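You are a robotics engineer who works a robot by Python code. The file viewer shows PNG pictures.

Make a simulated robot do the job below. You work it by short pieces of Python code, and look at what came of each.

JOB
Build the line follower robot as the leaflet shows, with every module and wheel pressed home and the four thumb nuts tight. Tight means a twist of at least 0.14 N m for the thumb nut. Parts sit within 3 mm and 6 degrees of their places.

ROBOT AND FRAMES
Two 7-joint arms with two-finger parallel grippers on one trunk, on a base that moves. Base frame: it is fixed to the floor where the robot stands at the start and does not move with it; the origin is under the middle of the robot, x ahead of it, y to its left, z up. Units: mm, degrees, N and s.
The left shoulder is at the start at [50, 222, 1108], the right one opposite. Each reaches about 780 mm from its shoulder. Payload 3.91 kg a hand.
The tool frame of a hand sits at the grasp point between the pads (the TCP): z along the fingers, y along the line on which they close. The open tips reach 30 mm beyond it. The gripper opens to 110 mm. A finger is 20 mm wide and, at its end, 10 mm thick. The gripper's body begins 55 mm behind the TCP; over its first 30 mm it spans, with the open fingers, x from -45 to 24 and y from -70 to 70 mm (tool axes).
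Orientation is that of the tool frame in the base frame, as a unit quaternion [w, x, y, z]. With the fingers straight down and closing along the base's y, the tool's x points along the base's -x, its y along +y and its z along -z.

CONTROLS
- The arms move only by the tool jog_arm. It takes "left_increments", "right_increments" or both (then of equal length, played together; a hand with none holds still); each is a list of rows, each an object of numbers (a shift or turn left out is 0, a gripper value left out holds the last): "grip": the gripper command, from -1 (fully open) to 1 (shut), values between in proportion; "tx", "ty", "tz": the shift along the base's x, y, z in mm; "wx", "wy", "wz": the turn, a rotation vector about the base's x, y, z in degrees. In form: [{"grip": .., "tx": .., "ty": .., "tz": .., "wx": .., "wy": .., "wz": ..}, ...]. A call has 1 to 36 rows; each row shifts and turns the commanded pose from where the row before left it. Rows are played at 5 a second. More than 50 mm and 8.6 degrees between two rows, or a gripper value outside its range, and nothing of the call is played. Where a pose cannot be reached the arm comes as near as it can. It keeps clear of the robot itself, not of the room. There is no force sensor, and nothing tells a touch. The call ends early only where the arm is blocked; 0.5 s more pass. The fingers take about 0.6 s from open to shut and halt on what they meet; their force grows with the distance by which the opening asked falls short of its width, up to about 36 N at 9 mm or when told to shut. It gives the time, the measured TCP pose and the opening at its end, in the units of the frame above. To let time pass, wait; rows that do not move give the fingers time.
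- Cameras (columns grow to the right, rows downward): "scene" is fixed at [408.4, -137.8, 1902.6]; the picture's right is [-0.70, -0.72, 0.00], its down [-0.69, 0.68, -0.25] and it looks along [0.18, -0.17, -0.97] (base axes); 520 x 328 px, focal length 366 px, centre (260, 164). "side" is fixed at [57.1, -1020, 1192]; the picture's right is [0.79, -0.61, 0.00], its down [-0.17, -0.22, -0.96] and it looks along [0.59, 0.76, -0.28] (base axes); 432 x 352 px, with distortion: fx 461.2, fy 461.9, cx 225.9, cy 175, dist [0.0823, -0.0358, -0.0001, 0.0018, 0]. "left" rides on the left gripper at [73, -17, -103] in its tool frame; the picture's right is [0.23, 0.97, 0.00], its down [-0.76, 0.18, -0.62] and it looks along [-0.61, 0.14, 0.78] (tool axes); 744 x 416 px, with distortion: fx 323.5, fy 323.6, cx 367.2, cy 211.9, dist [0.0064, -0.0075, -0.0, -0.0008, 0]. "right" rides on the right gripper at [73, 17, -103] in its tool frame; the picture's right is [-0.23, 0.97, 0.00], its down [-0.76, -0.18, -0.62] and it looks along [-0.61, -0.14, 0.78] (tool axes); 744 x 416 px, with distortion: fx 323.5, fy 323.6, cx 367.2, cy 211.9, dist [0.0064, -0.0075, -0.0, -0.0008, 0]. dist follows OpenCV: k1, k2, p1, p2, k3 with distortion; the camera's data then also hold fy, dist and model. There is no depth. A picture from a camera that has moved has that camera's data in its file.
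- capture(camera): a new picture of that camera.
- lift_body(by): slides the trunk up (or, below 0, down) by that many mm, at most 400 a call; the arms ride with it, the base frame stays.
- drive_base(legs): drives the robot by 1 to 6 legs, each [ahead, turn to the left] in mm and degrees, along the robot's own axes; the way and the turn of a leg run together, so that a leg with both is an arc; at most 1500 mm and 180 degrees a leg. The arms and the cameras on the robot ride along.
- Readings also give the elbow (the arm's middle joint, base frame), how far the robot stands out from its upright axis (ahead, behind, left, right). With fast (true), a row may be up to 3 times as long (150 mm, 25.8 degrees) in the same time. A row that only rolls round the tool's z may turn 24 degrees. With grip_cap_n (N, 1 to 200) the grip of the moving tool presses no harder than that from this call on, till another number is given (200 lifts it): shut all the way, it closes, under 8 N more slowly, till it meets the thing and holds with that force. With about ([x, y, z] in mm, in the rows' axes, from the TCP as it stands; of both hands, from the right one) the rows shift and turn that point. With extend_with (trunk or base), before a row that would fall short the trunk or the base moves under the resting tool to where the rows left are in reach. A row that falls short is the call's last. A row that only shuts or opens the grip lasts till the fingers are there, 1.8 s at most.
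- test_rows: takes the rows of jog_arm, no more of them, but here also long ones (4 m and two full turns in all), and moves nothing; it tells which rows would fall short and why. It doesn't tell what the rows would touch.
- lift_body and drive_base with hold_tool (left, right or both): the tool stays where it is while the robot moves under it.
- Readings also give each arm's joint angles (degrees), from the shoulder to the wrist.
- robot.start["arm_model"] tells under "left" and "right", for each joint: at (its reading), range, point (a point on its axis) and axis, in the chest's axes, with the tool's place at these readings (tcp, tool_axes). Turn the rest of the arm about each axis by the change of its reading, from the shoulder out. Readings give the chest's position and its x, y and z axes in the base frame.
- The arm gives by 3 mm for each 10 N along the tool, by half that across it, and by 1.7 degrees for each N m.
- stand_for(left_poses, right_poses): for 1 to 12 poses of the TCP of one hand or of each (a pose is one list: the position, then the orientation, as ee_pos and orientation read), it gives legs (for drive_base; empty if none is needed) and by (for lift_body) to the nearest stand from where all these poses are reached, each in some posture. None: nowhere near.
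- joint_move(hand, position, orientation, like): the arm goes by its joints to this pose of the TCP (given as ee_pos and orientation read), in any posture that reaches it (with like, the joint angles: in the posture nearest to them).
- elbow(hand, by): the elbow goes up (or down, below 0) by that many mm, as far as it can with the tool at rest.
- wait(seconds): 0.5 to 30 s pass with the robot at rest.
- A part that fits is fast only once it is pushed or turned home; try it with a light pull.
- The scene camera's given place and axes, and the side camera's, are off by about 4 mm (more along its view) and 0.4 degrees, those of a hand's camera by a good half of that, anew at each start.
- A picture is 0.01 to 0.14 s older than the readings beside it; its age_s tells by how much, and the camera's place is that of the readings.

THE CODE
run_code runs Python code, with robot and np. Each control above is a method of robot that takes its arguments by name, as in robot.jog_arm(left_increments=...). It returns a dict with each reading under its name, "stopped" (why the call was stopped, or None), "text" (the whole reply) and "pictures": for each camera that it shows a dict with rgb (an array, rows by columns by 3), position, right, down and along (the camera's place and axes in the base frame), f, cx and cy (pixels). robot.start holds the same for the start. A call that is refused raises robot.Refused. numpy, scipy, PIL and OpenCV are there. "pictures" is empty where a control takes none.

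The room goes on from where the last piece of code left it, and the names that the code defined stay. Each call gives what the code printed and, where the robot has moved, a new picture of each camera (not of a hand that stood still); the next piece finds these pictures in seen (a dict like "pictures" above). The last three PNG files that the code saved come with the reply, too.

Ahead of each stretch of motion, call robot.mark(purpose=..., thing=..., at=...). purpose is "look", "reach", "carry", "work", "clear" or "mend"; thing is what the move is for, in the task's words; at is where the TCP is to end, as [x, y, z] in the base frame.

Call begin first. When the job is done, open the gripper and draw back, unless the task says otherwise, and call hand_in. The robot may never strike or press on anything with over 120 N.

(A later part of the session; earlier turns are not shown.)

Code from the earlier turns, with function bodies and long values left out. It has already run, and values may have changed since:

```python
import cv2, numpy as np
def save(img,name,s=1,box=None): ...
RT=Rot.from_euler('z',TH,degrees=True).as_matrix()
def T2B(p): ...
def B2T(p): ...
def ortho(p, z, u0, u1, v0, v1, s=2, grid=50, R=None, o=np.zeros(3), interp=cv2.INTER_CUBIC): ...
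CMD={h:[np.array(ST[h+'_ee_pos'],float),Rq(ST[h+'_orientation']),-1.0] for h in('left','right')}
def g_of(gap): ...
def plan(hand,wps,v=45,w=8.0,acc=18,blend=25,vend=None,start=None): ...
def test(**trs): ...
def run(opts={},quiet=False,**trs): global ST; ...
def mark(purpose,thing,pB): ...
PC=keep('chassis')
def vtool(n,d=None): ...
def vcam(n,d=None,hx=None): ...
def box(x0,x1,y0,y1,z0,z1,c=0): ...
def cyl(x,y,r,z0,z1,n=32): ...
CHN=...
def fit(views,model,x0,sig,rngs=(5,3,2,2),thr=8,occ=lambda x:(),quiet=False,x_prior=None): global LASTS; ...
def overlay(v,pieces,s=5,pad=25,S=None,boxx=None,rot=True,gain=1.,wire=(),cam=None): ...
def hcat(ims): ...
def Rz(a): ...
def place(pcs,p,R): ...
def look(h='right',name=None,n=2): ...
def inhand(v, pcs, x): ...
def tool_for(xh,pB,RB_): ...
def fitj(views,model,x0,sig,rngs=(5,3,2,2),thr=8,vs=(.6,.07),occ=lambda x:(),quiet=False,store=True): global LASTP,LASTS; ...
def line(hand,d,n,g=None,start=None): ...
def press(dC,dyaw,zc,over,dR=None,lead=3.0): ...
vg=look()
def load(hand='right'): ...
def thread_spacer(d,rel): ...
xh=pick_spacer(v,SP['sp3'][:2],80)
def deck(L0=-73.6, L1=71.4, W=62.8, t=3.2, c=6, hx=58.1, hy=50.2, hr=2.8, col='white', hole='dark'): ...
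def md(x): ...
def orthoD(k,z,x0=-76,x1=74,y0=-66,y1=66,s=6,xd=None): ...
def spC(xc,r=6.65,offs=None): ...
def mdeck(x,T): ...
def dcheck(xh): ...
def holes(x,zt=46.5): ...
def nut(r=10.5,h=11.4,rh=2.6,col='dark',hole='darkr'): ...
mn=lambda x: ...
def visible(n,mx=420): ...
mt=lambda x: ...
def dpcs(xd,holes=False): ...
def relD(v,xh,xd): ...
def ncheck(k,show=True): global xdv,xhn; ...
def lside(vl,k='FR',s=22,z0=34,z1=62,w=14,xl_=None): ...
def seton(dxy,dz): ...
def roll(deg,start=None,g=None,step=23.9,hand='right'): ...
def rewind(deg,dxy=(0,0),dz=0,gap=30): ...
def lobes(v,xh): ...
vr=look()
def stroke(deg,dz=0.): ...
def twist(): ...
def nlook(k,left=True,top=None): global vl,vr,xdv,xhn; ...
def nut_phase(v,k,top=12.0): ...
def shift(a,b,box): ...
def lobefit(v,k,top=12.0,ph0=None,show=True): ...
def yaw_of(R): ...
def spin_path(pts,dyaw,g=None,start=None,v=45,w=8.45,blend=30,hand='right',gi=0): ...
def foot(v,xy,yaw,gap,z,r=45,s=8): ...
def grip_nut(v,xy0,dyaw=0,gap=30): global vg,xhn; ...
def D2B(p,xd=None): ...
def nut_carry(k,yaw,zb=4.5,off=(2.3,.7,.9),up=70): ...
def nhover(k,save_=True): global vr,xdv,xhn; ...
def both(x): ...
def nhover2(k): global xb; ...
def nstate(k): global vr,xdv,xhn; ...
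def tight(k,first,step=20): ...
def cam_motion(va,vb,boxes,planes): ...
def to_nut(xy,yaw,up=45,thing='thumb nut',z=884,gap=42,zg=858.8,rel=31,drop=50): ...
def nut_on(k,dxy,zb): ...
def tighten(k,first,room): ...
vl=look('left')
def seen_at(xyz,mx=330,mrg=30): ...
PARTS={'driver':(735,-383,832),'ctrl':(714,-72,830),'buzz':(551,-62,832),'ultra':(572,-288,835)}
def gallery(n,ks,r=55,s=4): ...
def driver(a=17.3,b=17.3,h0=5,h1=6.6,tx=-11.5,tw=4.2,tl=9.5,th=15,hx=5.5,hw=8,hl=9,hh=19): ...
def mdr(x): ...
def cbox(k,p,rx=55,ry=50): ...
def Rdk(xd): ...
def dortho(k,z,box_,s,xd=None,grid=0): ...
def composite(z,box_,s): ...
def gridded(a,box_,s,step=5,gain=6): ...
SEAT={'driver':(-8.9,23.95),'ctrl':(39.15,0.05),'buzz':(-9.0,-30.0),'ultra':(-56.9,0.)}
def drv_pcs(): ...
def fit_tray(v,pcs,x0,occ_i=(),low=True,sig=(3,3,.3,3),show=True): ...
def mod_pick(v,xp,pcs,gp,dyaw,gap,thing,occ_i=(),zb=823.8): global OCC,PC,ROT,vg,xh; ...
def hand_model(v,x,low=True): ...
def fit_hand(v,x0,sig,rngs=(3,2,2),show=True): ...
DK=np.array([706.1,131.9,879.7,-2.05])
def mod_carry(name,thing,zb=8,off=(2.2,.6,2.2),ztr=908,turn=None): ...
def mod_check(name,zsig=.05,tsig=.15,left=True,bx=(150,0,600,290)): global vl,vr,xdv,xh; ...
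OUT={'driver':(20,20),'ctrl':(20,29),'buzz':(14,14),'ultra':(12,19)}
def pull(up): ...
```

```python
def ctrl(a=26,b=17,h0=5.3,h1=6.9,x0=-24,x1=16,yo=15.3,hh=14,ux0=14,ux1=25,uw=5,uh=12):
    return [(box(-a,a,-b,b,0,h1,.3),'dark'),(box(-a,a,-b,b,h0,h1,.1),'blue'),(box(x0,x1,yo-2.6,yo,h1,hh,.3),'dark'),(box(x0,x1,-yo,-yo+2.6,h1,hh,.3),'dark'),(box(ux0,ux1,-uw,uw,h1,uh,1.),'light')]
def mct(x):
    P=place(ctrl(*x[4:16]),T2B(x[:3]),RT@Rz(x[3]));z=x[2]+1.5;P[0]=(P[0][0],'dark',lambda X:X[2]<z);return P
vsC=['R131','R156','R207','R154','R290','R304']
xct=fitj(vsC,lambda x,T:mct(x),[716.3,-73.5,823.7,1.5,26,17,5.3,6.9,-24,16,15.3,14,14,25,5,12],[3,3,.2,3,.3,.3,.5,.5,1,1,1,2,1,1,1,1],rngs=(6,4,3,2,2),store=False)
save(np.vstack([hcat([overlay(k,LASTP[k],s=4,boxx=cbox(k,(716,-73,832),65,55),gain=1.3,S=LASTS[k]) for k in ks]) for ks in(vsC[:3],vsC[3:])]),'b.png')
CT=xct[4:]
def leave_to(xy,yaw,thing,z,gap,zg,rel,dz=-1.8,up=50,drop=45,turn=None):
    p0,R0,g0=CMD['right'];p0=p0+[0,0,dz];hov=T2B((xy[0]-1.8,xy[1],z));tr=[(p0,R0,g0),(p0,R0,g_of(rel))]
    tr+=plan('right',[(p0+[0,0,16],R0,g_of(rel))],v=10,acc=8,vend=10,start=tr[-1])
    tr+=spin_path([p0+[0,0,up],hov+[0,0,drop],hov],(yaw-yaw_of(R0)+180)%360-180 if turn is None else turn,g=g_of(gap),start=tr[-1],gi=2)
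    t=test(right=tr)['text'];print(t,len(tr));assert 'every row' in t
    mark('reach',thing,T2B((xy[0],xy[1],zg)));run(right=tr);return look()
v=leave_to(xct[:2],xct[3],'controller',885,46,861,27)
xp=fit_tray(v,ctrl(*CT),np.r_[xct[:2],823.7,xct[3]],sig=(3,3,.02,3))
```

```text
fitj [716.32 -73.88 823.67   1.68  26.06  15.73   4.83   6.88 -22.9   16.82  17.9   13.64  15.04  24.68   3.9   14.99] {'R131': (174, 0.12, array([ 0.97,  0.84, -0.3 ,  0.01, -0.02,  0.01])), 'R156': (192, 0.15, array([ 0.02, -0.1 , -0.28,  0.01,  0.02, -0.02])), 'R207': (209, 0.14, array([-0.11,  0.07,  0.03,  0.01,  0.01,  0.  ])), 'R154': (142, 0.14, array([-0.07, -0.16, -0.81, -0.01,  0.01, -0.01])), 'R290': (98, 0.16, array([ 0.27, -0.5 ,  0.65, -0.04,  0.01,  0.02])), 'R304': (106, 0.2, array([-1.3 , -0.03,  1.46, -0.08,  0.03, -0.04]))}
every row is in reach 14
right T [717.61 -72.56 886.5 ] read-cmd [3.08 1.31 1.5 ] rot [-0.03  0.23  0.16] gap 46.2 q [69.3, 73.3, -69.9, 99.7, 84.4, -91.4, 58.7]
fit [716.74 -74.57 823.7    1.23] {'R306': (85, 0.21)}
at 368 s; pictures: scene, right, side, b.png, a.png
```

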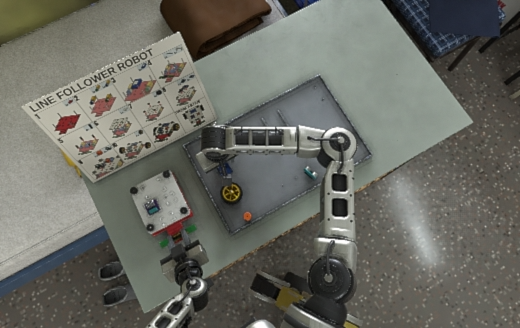

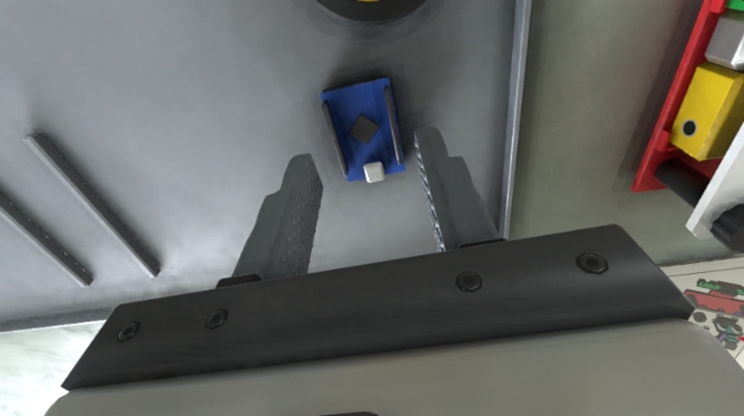

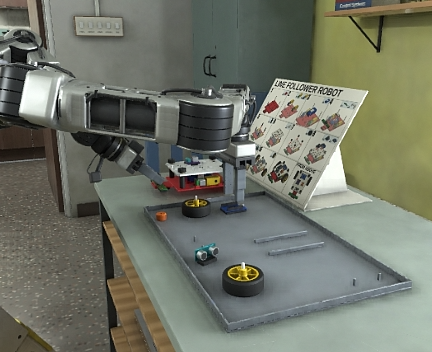

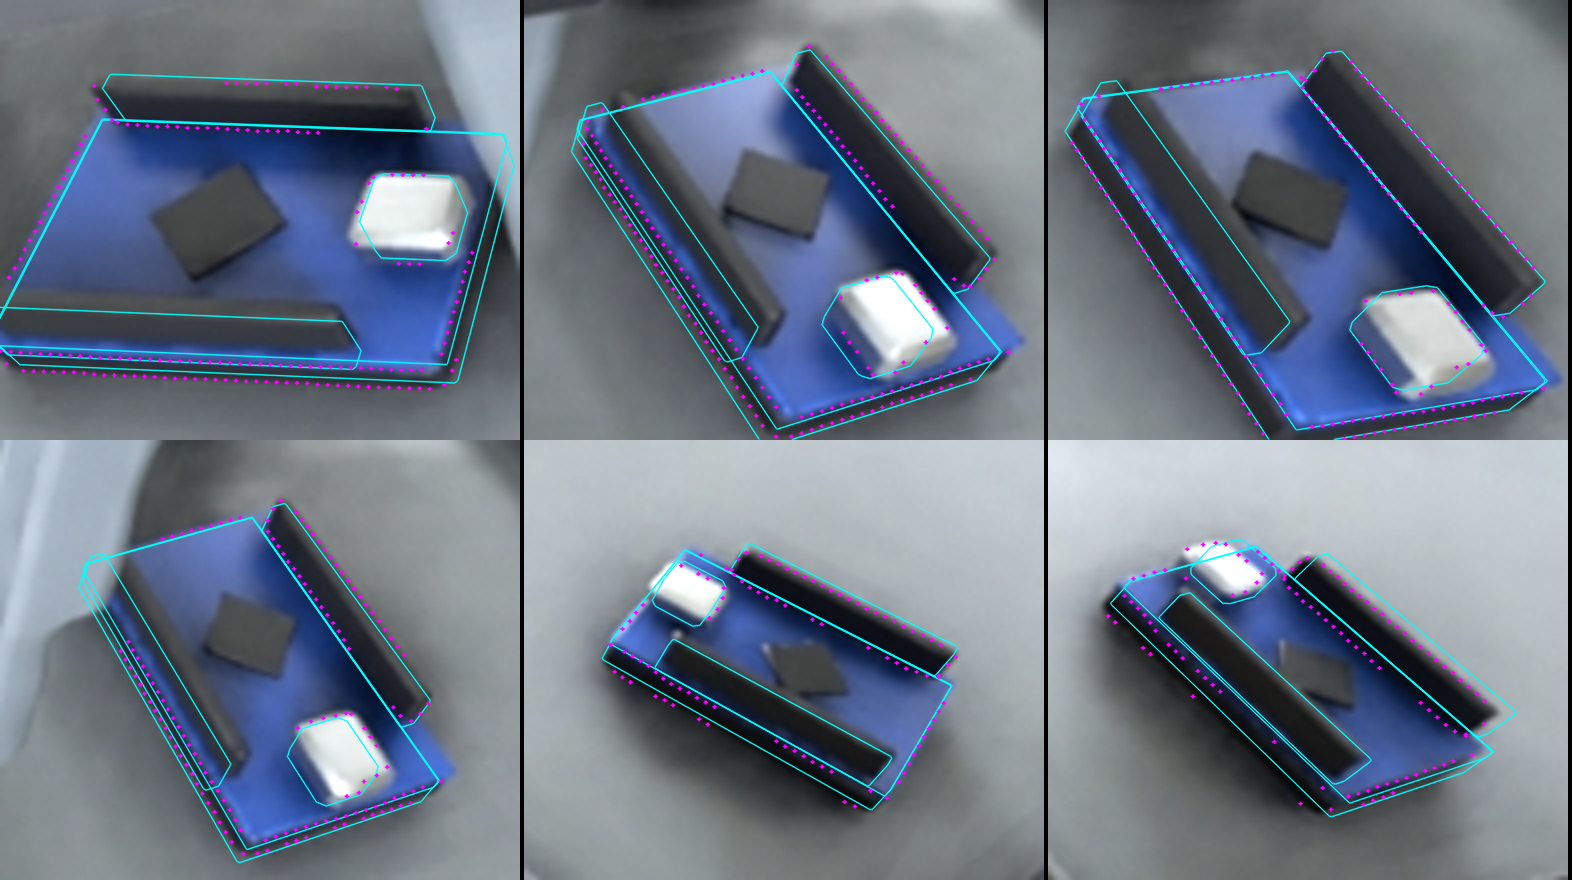

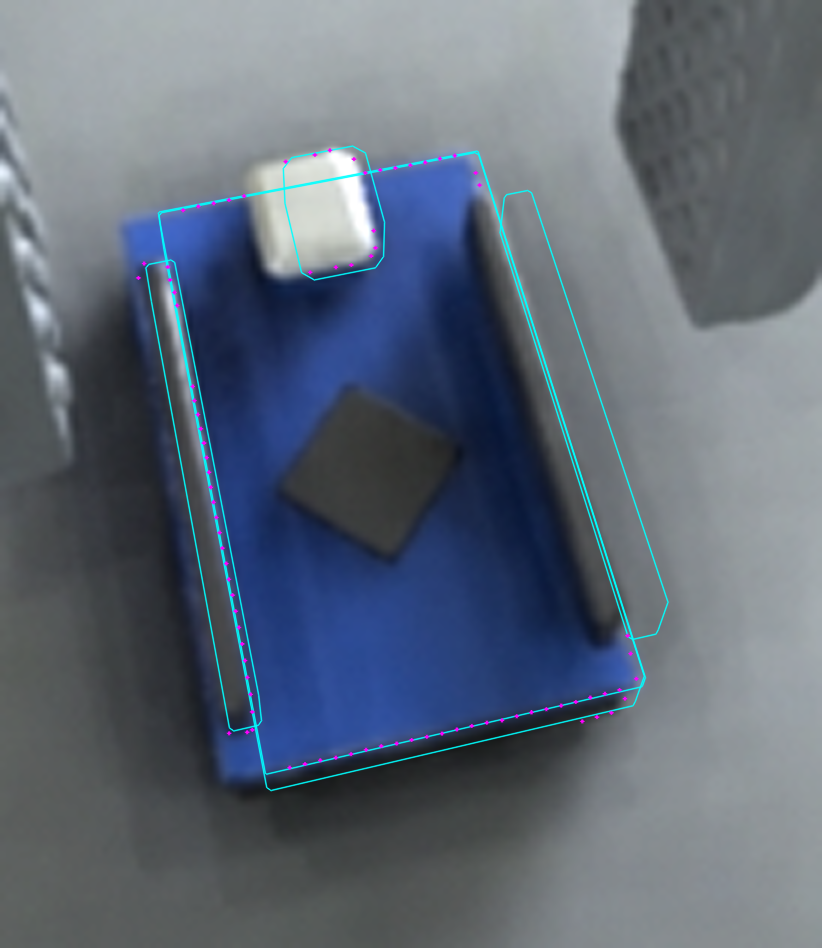

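```python
CHN['unblue']=lambda r,g,b:r-b
def ctrl(a=26,b=17,h1=6.9,cx=-5,cr=8.4,ux0=14,ux1=25,uw=5,uh=12):
    chip=np.array([(cx+dx,dy,z) for dx,dy in((cr,0),(0,cr),(-cr,0),(0,-cr)) for z in(h1,h1+1.2)])
    return [(box(-a,a,-b,b,0,h1,.3),'dark'),(box(-a,a,-b,b,h1-1.6,h1,.1),'blue'),(box(-24.5,16.5,12.6,15.7,h1,14.6),None),(box(-24.5,16.5,-15.7,-12.6,h1,14.6),None),(box(ux0,ux1,-uw,uw,h1,uh,1.),'light'),(chip,'unblue')]
def mct(x):
    P=place(ctrl(*x[4:13]),T2B(x[:3]),RT@Rz(x[3]));z=x[2]+1.5;P[0]=(P[0][0],'dark',lambda X:X[2]<z);return P
vsC=['R131','R156','R207','R290','R304',v]
xct=fitj(vsC,lambda x,T:mct(x),[716.3,-73.0,823.7,1.3,26,17,6.9,-5,8.4,14,25,5,12],[3,3,.2,3,.1,.1,.4,1,1,1,1,1,1],rngs=(6,4,3,2,2),vs=(.9,.07),occ=lambda x:[mct(x[:13])[i][0] for i in(2,3)])
save(np.vstack([hcat([overlay(k,LASTP[k],s=4,boxx=cbox(k,(716,-73,832),65,60),gain=1.3,S=LASTS[k]) for k in ks]) for ks in(vsC[:3],vsC[3:])]),'b.png')
CT=xct[4:]
xp=fit_tray(v,ctrl(*CT),np.r_[xct[:2],823.7,xct[3]],sig=(3,3,.02,3),occ_i=(2,3))
```

```text
fitj [716.52 -73.28 823.83   1.54  26.01  17.08   6.59  -4.12   8.35  15.26  24.33   3.02  14.65] {'R131': (152, 0.14, array([ 0.59,  0.73, -1.36, -0.01,  0.01, -0.  ])), 'R156': (147, 0.12, array([-0.19, -0.28, -1.01, -0.  , -0.01,  0.  ])), 'R207': (153, 0.11, array([-0.23, -0.16, -0.32, -0.01, -0.02, -0.  ])), 'R290': (48, 0.2, array([ 0.64,  0.27, -0.21,  0.  , -0.01,  0.  ])), 'R304': (57, 0.28, array([-0.64,  0.29,  0.6 , -0.02,  0.  , -0.02])), 'R306': (85, 0.2, array([-0.15, -0.85, -0.57, -0.01, -0.  ,  0.  ]))}
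fit [716.56 -73.27 823.7    1.54] {'R306': (85, 0.2)}
at 368 s; pictures: b.png, a.png
```

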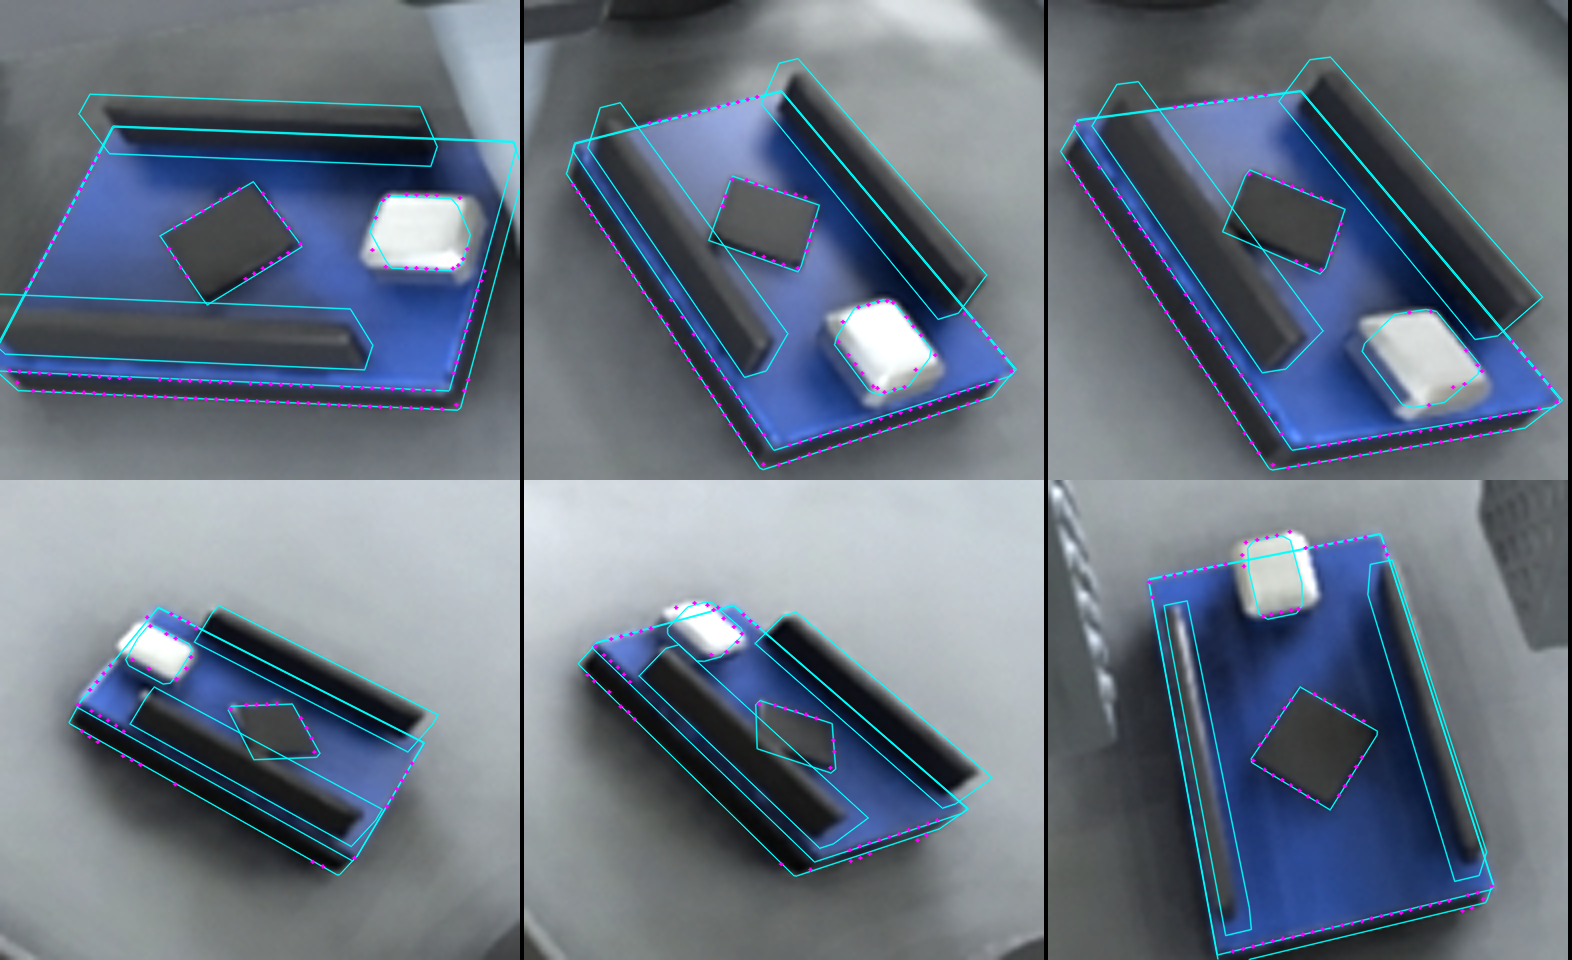

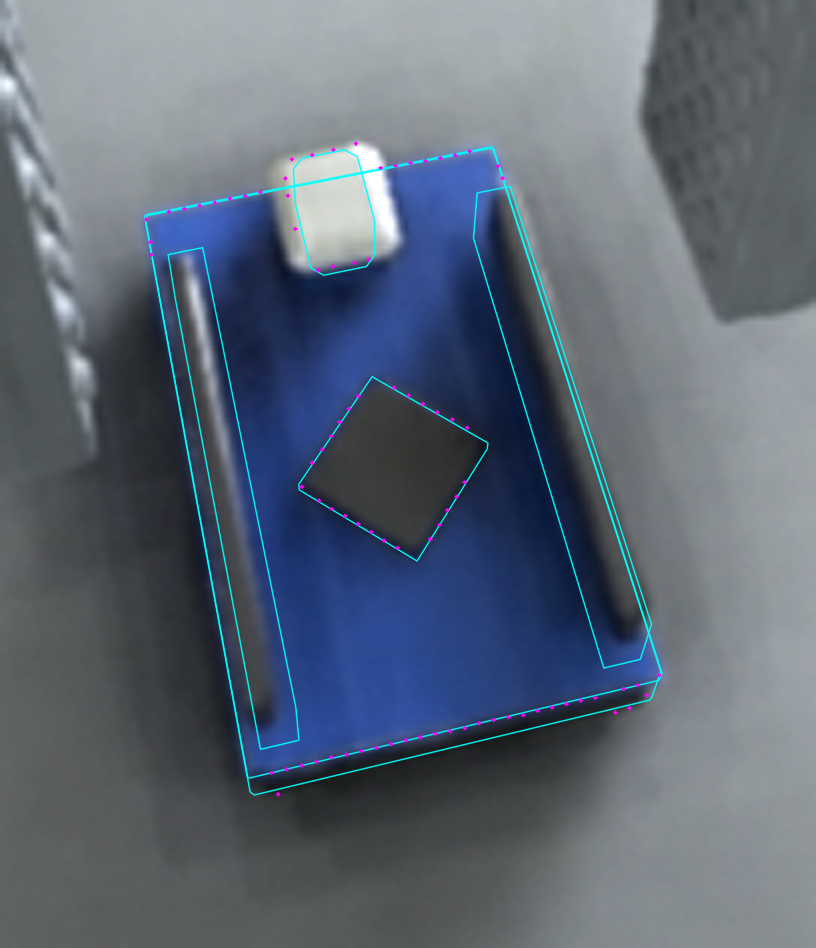

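```python
def ct_pcs():
    pc=ctrl(*CT);pc[4]=(box(14,25,-5,5,6.6,12.5,1.),None);return pc
mod_pick(v,xp,ct_pcs(),(-1.0,0,7.9),0,42,'controller',occ_i=(2,3,4),zb=823.5)
```

```text
right T [715.52 -72.08 863.3 ] read-cmd [2.46 1.81 2.35] rot [-0.15  0.21  0.42] gap 31.3 q [66.6, 73.0, -70.9, 99.3, 83.0, -88.0, 58.7]
fit [-0.75 -0.03 39.08 -0.01 -0.5   0.3 ] {'R307': (71, 0.2)}
tcp [716.66 -71.96 862.59]
at 370 s; pictures: scene, right, side, a.png
```

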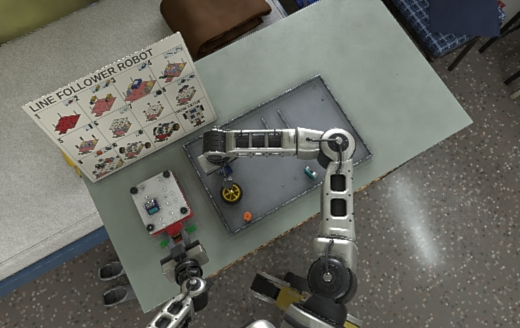

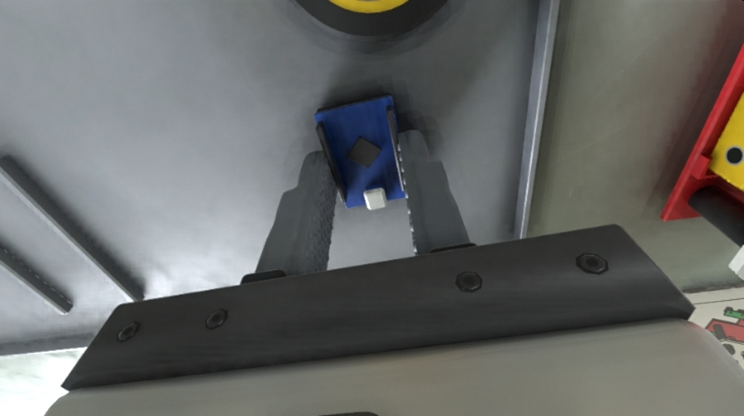

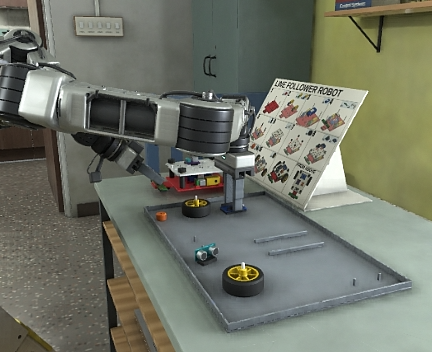

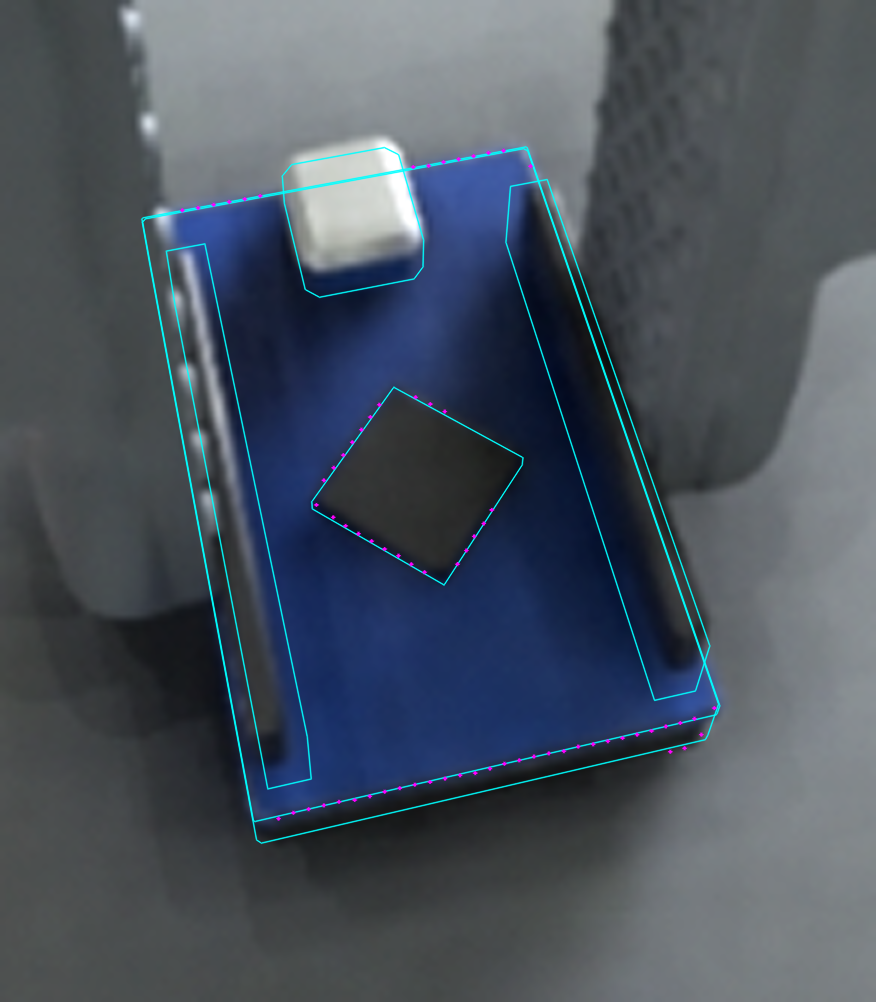

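```python
xh=fit_hand(vg,np.r_[xh[:3],0,0,xh[5]],[2,1,.4,.01,.01,1],show=False)
PY=90
def mod_carry(name,thing,zb=8,off=(2.3,.6,2.2),ztr=908,turn=None):
    Rp=RT@Rz(DK[3]+PY-ROT)
    p,R=tool_for(xh,D2B((*SEAT[name],zb)),Rp);hov=p-T2B(off);p0,R0,_=CMD['right'];dy=(yaw_of(R)-yaw_of(R0)+180)%360-180 if turn is None else turn
    zt=ztr+xh[2]
    tr=spin_path([np.r_[p0[:2],zt-8],np.r_[hov[:2],max(zt,hov[2]+18)],hov],dy,blend=26)
    t=test(right=tr)['text'];print(t,len(tr),'yaw',yaw_of(tr[-1][1]));assert 'every row' in t
    mark('carry',thing,p-[0,0,zb]);run(right=tr)
def mod_check(name,zsig=.05,tsig=.02,left=True,bx=(150,0,600,290),show=True):
    global vr,vl,xh,xdv
    vr=look();xh=fit_hand(vr,xh,[2,1,zsig,tsig,tsig,.5],show=False)
    xdv=fit([vr],dpcs,np.r_[DK,0,0],[2,2,.8,1.5,.12,.12],rngs=(8,6,4,2,2),thr=6,occ=lambda x:[p[0] for p in inhand(vr,PC,xh)])
    r,e=relD(vr,xh,xdv);e[2]=(e[2]+ROT-PY+180)%360-180
    print('part-seat',(r[:2]-SEAT[name]).round(2),'bottom',round(r[2],2),'angles',e.round(2),'tcp-cmd',B2T(vtool(vr)[0]-CMD['right'][0]))
    wires=[]
    for n,(a,b) in OUT.items():
        c=SEAT[n];wires.append([D2B((c[0]+sx*a,c[1]+sy*b,3.8),xdv) for sx,sy in((1,1),(1,-1),(-1,-1),(-1,1))])
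    if show: save(overlay(vr,dpcs(xdv)+inhand(vr,PC,xh),s=3,boxx=bx,S=LASTS[vr],gain=1.05,wire=wires),'a.png')
    if left: vl=look('left');save(overlay(vl,[],s=6,boxx=(240,150,430,270),gain=1.15),'b.png')
    return r[:2]-SEAT[name],r[2],e
DK=np.array([706.3,131.8,879.4,-1.9])
mod_carry('ctrl','controller',ztr=910)
o,zb,e=mod_check('ctrl')
```

```text
fit [-0.37  0.07 38.37 -0.   -0.    0.3 ] {'R307': (71, 0.17)}
every row is in reach 11 yaw 88.40391479833683
right T [746.43 132.05 925.3 ] read-cmd [3.24 2.46 1.73] rot [-0.11  0.23  0.04] gap 31.3 q [81.2, 34.4, -71.9, 67.0, 78.3, -99.3, -22.8]
fit [-0.2   0.04 38.35 -0.   -0.   -0.03] {'R308': (84, 0.23)}
fit [705.84 131.76 879.28  -1.97  -0.11   0.01] {'R308': (171, 0.09)}
part-seat [0.54 0.66] bottom 7.77 angles [-0.25 -0.    0.52] tcp-cmd [2.57 1.41 1.82]
at 372 s; pictures: scene, right, side, a.png, b.png
```

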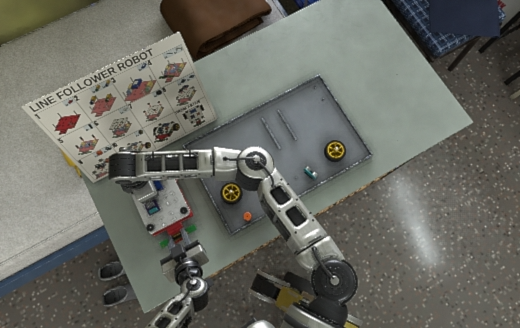

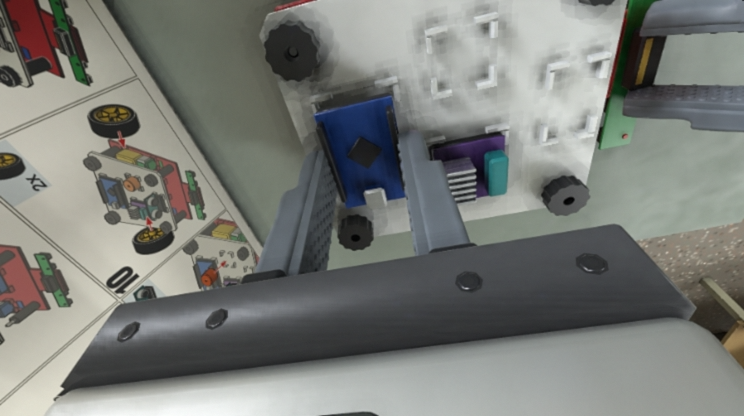

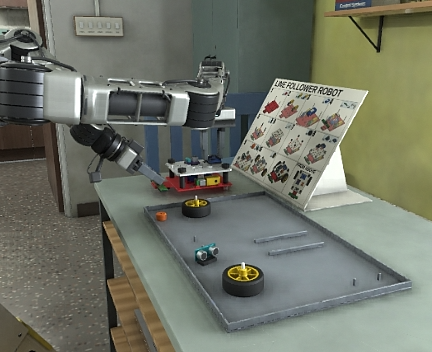

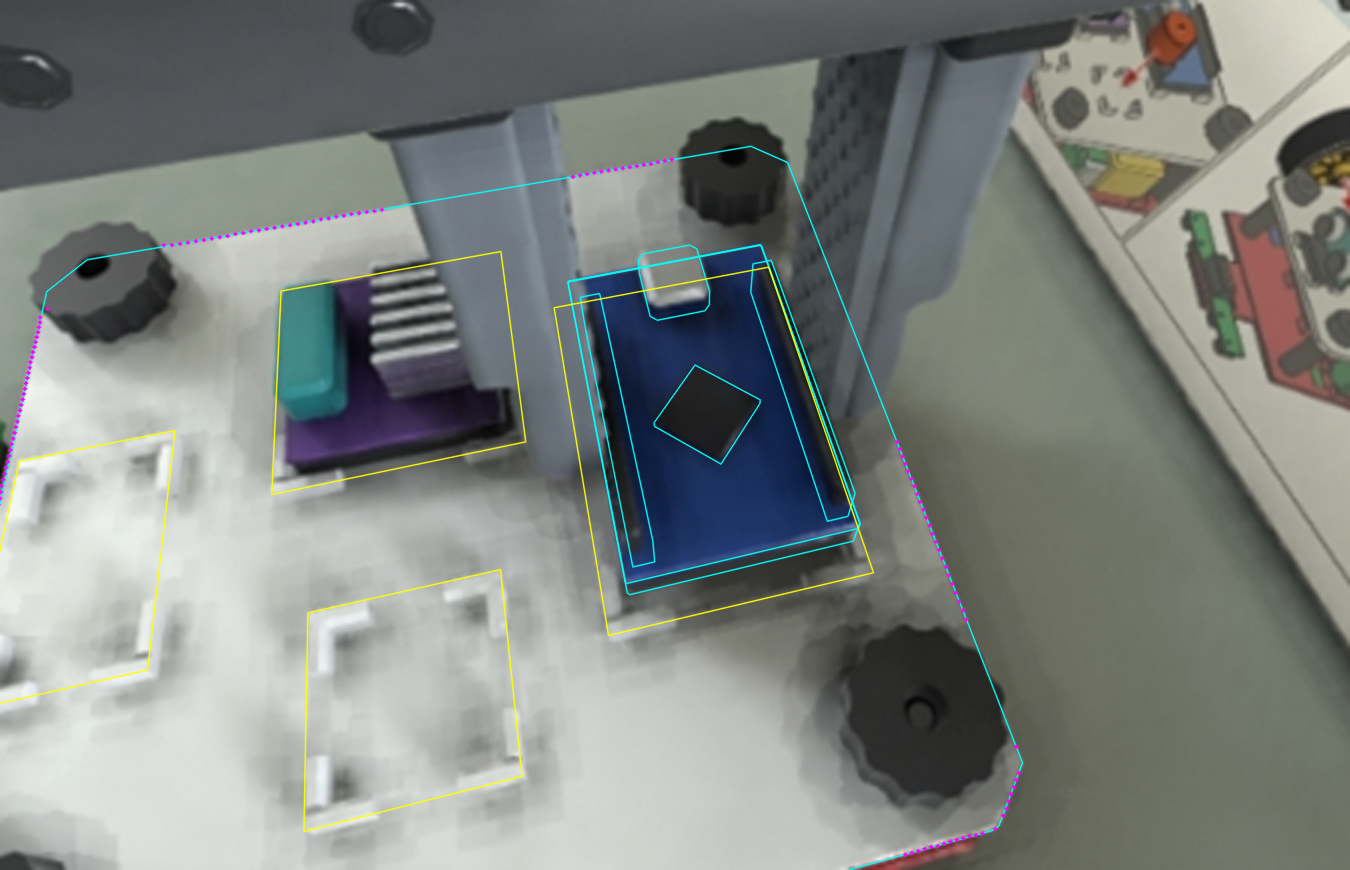

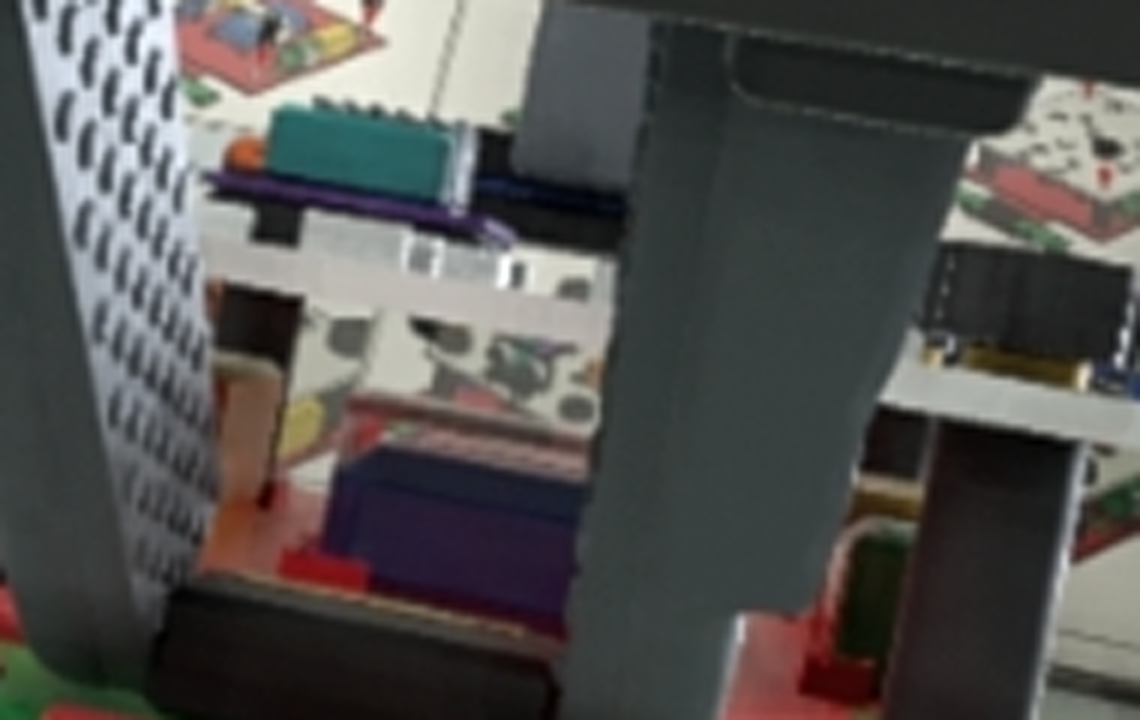

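```python
mark('work','controller',CMD['right'][0]-[0,0,8])
press((-0.55,-0.6),-0.5,7.6,8.7)
o,zb,e=mod_check('ctrl',zsig=.3,tsig=.05)
```

```text
right T [745.2 130.8 919.4] read-cmd [ 2.59  1.79 12.13] rot [-0.16 -0.02  0.54] gap 31.3 q [80.3, 34.5, -71.9, 67.3, 77.6, -98.5, -22.6]
fit [-0.21  0.05 38.22 -0.    0.02 -0.01] {'R310': (96, 0.23)}
fit [706.15 132.83 879.78  -1.94  -0.07   0.07] {'R310': (188, 0.08)}
part-seat [0.06 0.16] bottom 0.67 angles [ 0.09 -0.14  0.34] tcp-cmd [ 2.77  2.63 11.36]
at 374 s; pictures: scene, right, side, a.png, b.png
```

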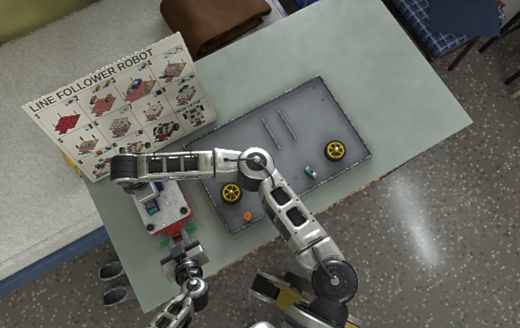

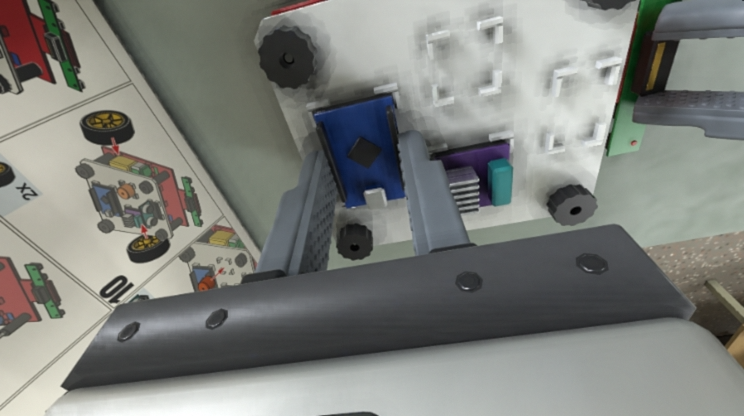

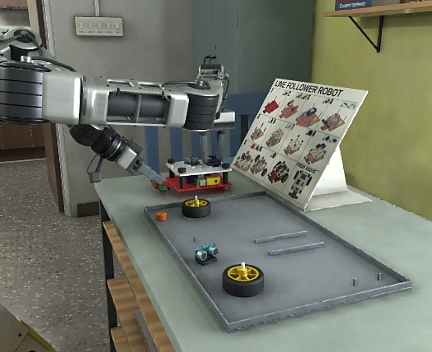

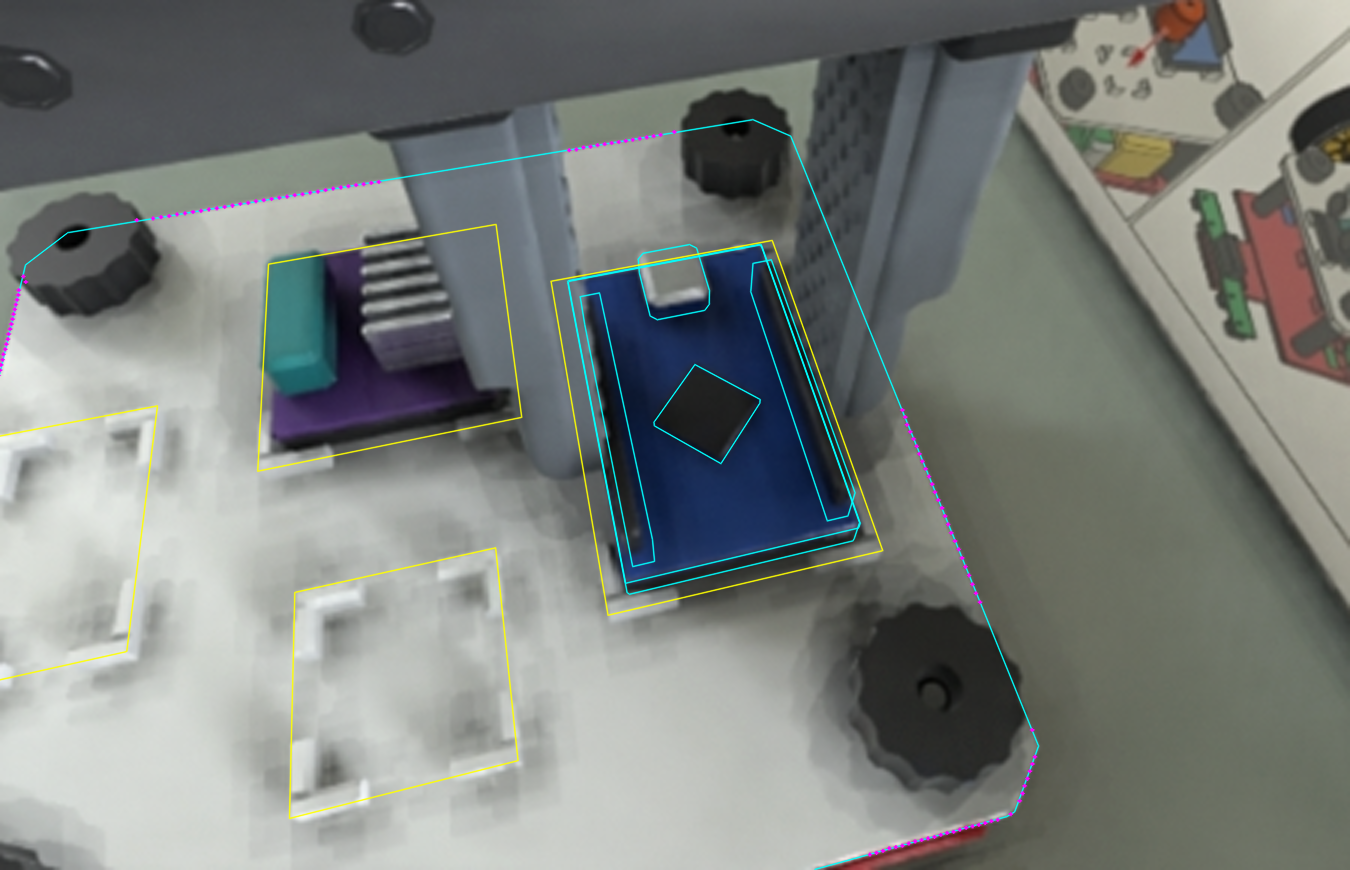

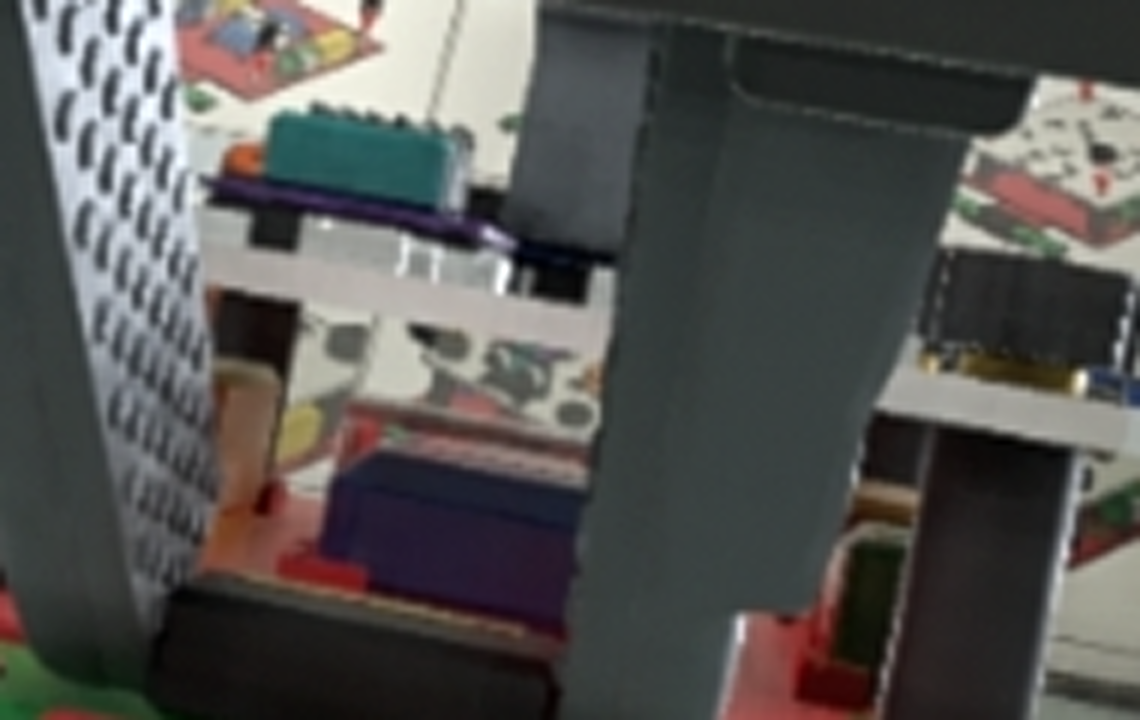

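```python
run(right=line('right',(0,0,11.7),3))
o,zb,e=mod_check('ctrl',show=False)
PARTS['buzz']=(551,-62,832)
print(seen_at(PARTS['buzz'],mx=400,mrg=15))
```

```text
right T [745.32 130.73 919.4 ] read-cmd [2.71 1.72 0.43] rot [-0.25  0.05  0.54] gap 31.3 q [80.3, 34.6, -71.8, 67.7, 77.6, -98.8, -22.3]
fit [-0.19  0.07 38.22 -0.    0.02 -0.01] {'R312': (104, 0.25)}
fit [706.2  132.74 879.75  -1.95  -0.08   0.08] {'R312': (187, 0.08)}
part-seat [0.03 0.13] bottom 0.7 angles [ 0.03 -0.22  0.35] tcp-cmd [ 2.85  2.59 -0.36]
[('R100', 254, 617, 179), ('R1', 340, 452, 63), ('L157', 375, 174, 57), ('L159', 375, 174, 56), ('L161', 374, 174, 57), ('L163', 375, 175, 58), ('L165', 374, 174, 56), ('L169', 374, 174, 57), ('L171', 374, 174, 56), ('L173', 374, 174, 56), ('L177', 375, 174, 56), ('L179', 375, 174, 56), ('L183', 375, 174, 56), ('L185', 375, 175, 56), ('R188', 358, 720, 152), ('R190', 353, 728, 154), ('R234', 260, 56, 88), ('R236', 296, 207, 253)]
at 375 s; pictures: scene, side, b.png
```

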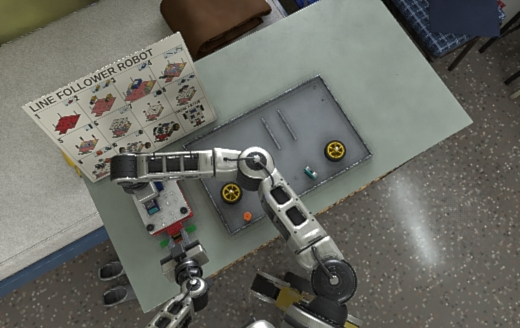

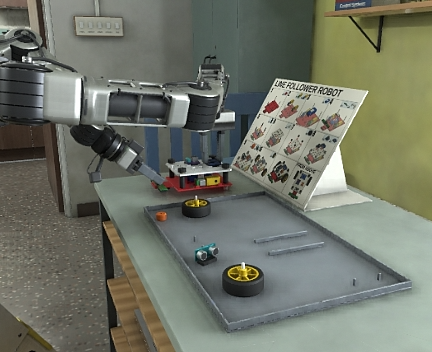

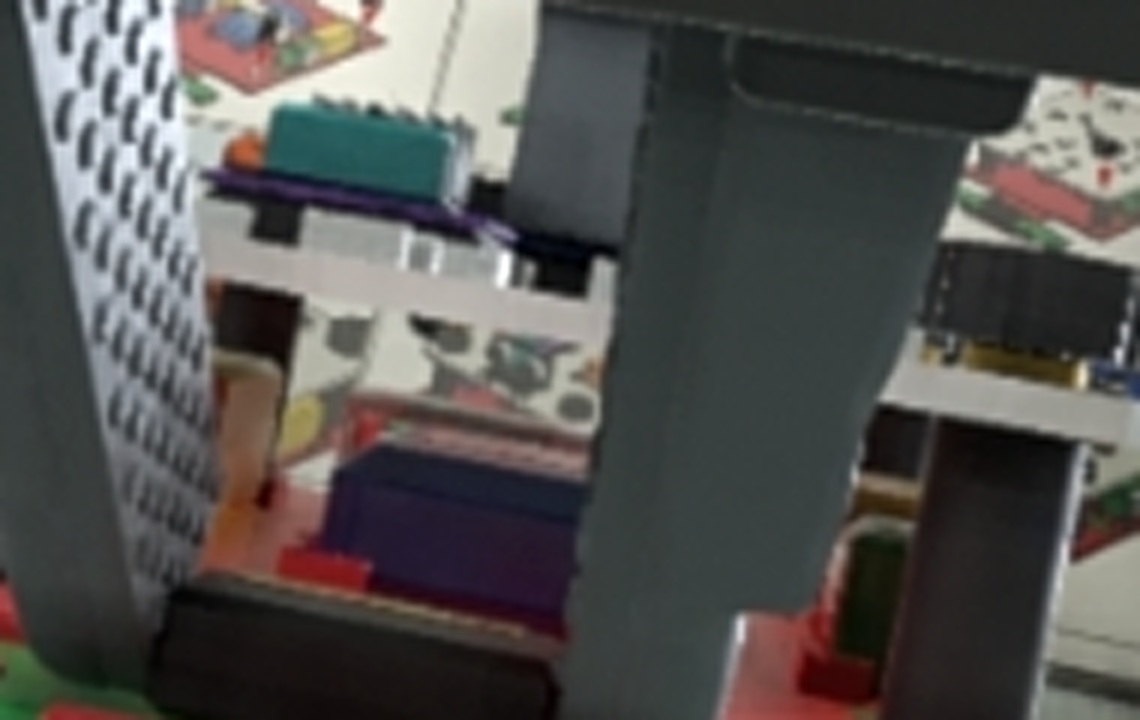

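```python
vref='L309';vp=vr
def lifts(ks):
    for k in ks:
        a=shift(vref,k,(335,165,390,200));b=shift(vref,k,(135,145,205,205));c=shift(vref,k,(350,222,392,255));d=shift(vref,k,(372,170,400,205))
        print(k,'battery',a,'leaflet',b,'driver',c,'RLspacer',d)
run(right=line('right',(0,0,.9),1))
o,zb,e=mod_check('ctrl',show=False)
lifts(['L311','L313',vl])
for k in('R310','R312',vr): print(k,'leaflet in right view',shift('R310',k,(60,90,200,270)))
```

```text
right T [747.06 129.22 919.9 ] read-cmd [4.45 0.21 0.03] rot [-0.07 -0.09  0.54] gap 31.3 q [80.4, 34.7, -71.8, 67.8, 77.5, -98.8, -22.3]
fit [-0.2   0.08 38.21 -0.    0.02 -0.02] {'R314': (107, 0.24)}
fit [707.39 130.92 880.99  -1.91   0.03  -0.06] {'R314': (187, 0.08)}
part-seat [-0.02  0.13] bottom 0.78 angles [ 0.1  -0.2   0.35] tcp-cmd [3.86 0.7  0.16]
L311 battery [ 0.31 -0.75] leaflet [ 0.61 -1.03] driver [ 0.38 -1.07] RLspacer [ 0.17 -0.43]
L313 battery [0.1  0.22] leaflet [0.19 0.17] driver [0.16 0.07] RLspacer [0.11 0.19]
L315 battery [0.01 0.27] leaflet [ 0.22 -0.85] driver [-0.19  0.41] RLspacer [0.09 0.13]
R310 leaflet in right view [-0.  0.]
R312 leaflet in right view [-0.01  0.21]
R314 leaflet in right view [ 2.42 -1.63]
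at 375 s; pictures: scene, side, b.png
```

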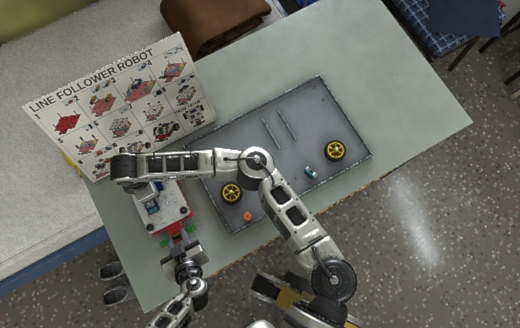

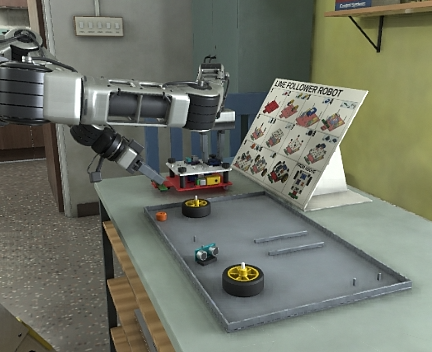

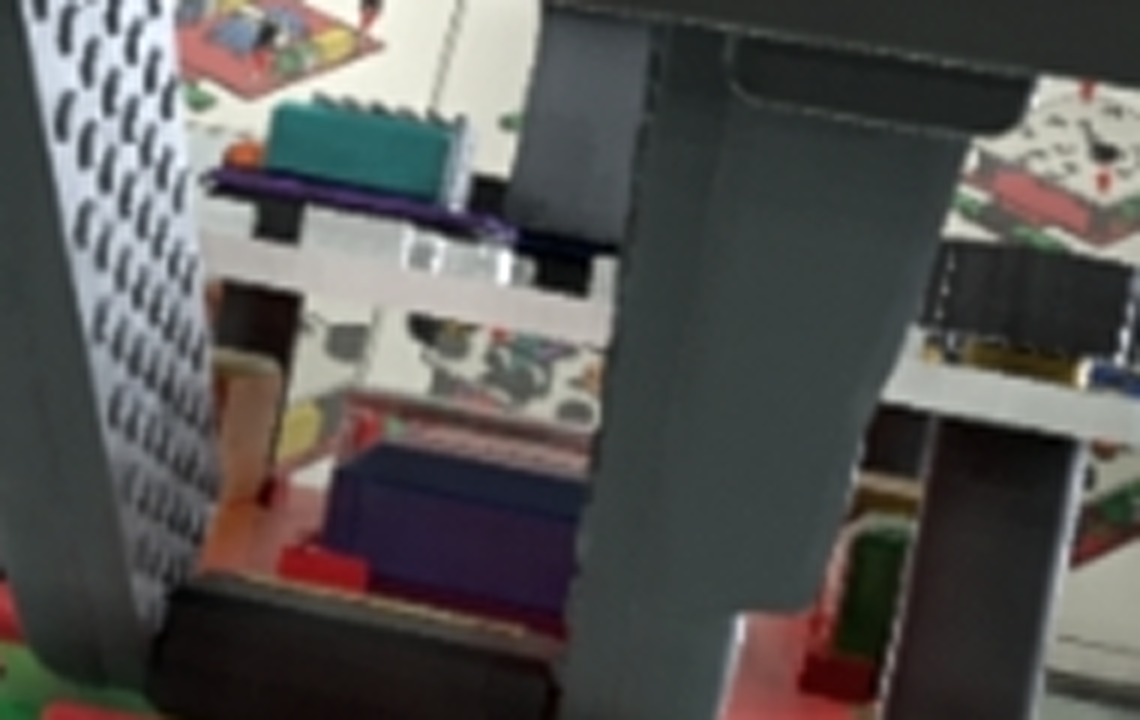

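```python
v=leave_to((551,-62),8,'buzzer',886,36,859,38,dz=-2.8,up=48,drop=45)
def buzz(r=11,h=13.3,rh=1.6): return [(cyl(0,0,r,0,h,28),'orange'),(cyl(0,0,rh,h,h,12),'darkr')]
mb=lambda x:place(buzz(*x[3:6]),T2B(x[:3]),RT)
xbz=fitj([v,'R100','R234','R236'],lambda x,T:mb(x),[551,-62,823.5,11,13.3,1.6],[3,3,.1,.5,1,.5],rngs=(6,4,3,2,2),vs=(.9,.07))
save(hcat([overlay(k,mb(xbz),s=7,boxx=cbox(k,(551,-62,830),32,32),gain=1.1,S=LASTS[k]) for k in(v,'R100','R234')]),'a.png')
save(foot(v,xbz[:2],8,31,833),'b.png')
```

```text
every row is in reach 16
right T [551.72 -61.29 888.4 ] read-cmd [2.52 0.71 2.4 ] rot [0.22 0.05 0.39] gap 36.4 q [62.9, 82.1, -68.6, 137.2, 83.7, -88.8, 81.3]
fitj [550.89 -62.82 823.5   10.69  13.     1.84] {'R316': (44, 0.23, array([-0.6 , -0.38, -0.97, -0.01, -0.  ,  0.  ])), 'R100': (48, 0.24, array([ 0.6 ,  0.15,  0.29,  0.01, -0.  , -0.01])), 'R234': (58, 0.27, array([-0.21,  0.39,  0.07, -0.  ,  0.01, -0.01])), 'R236': (46, 0.21, array([ 0.24, -0.09,  0.25, -0.01,  0.  ,  0.  ]))}
at 379 s; pictures: scene, right, side, a.png, b.png
```

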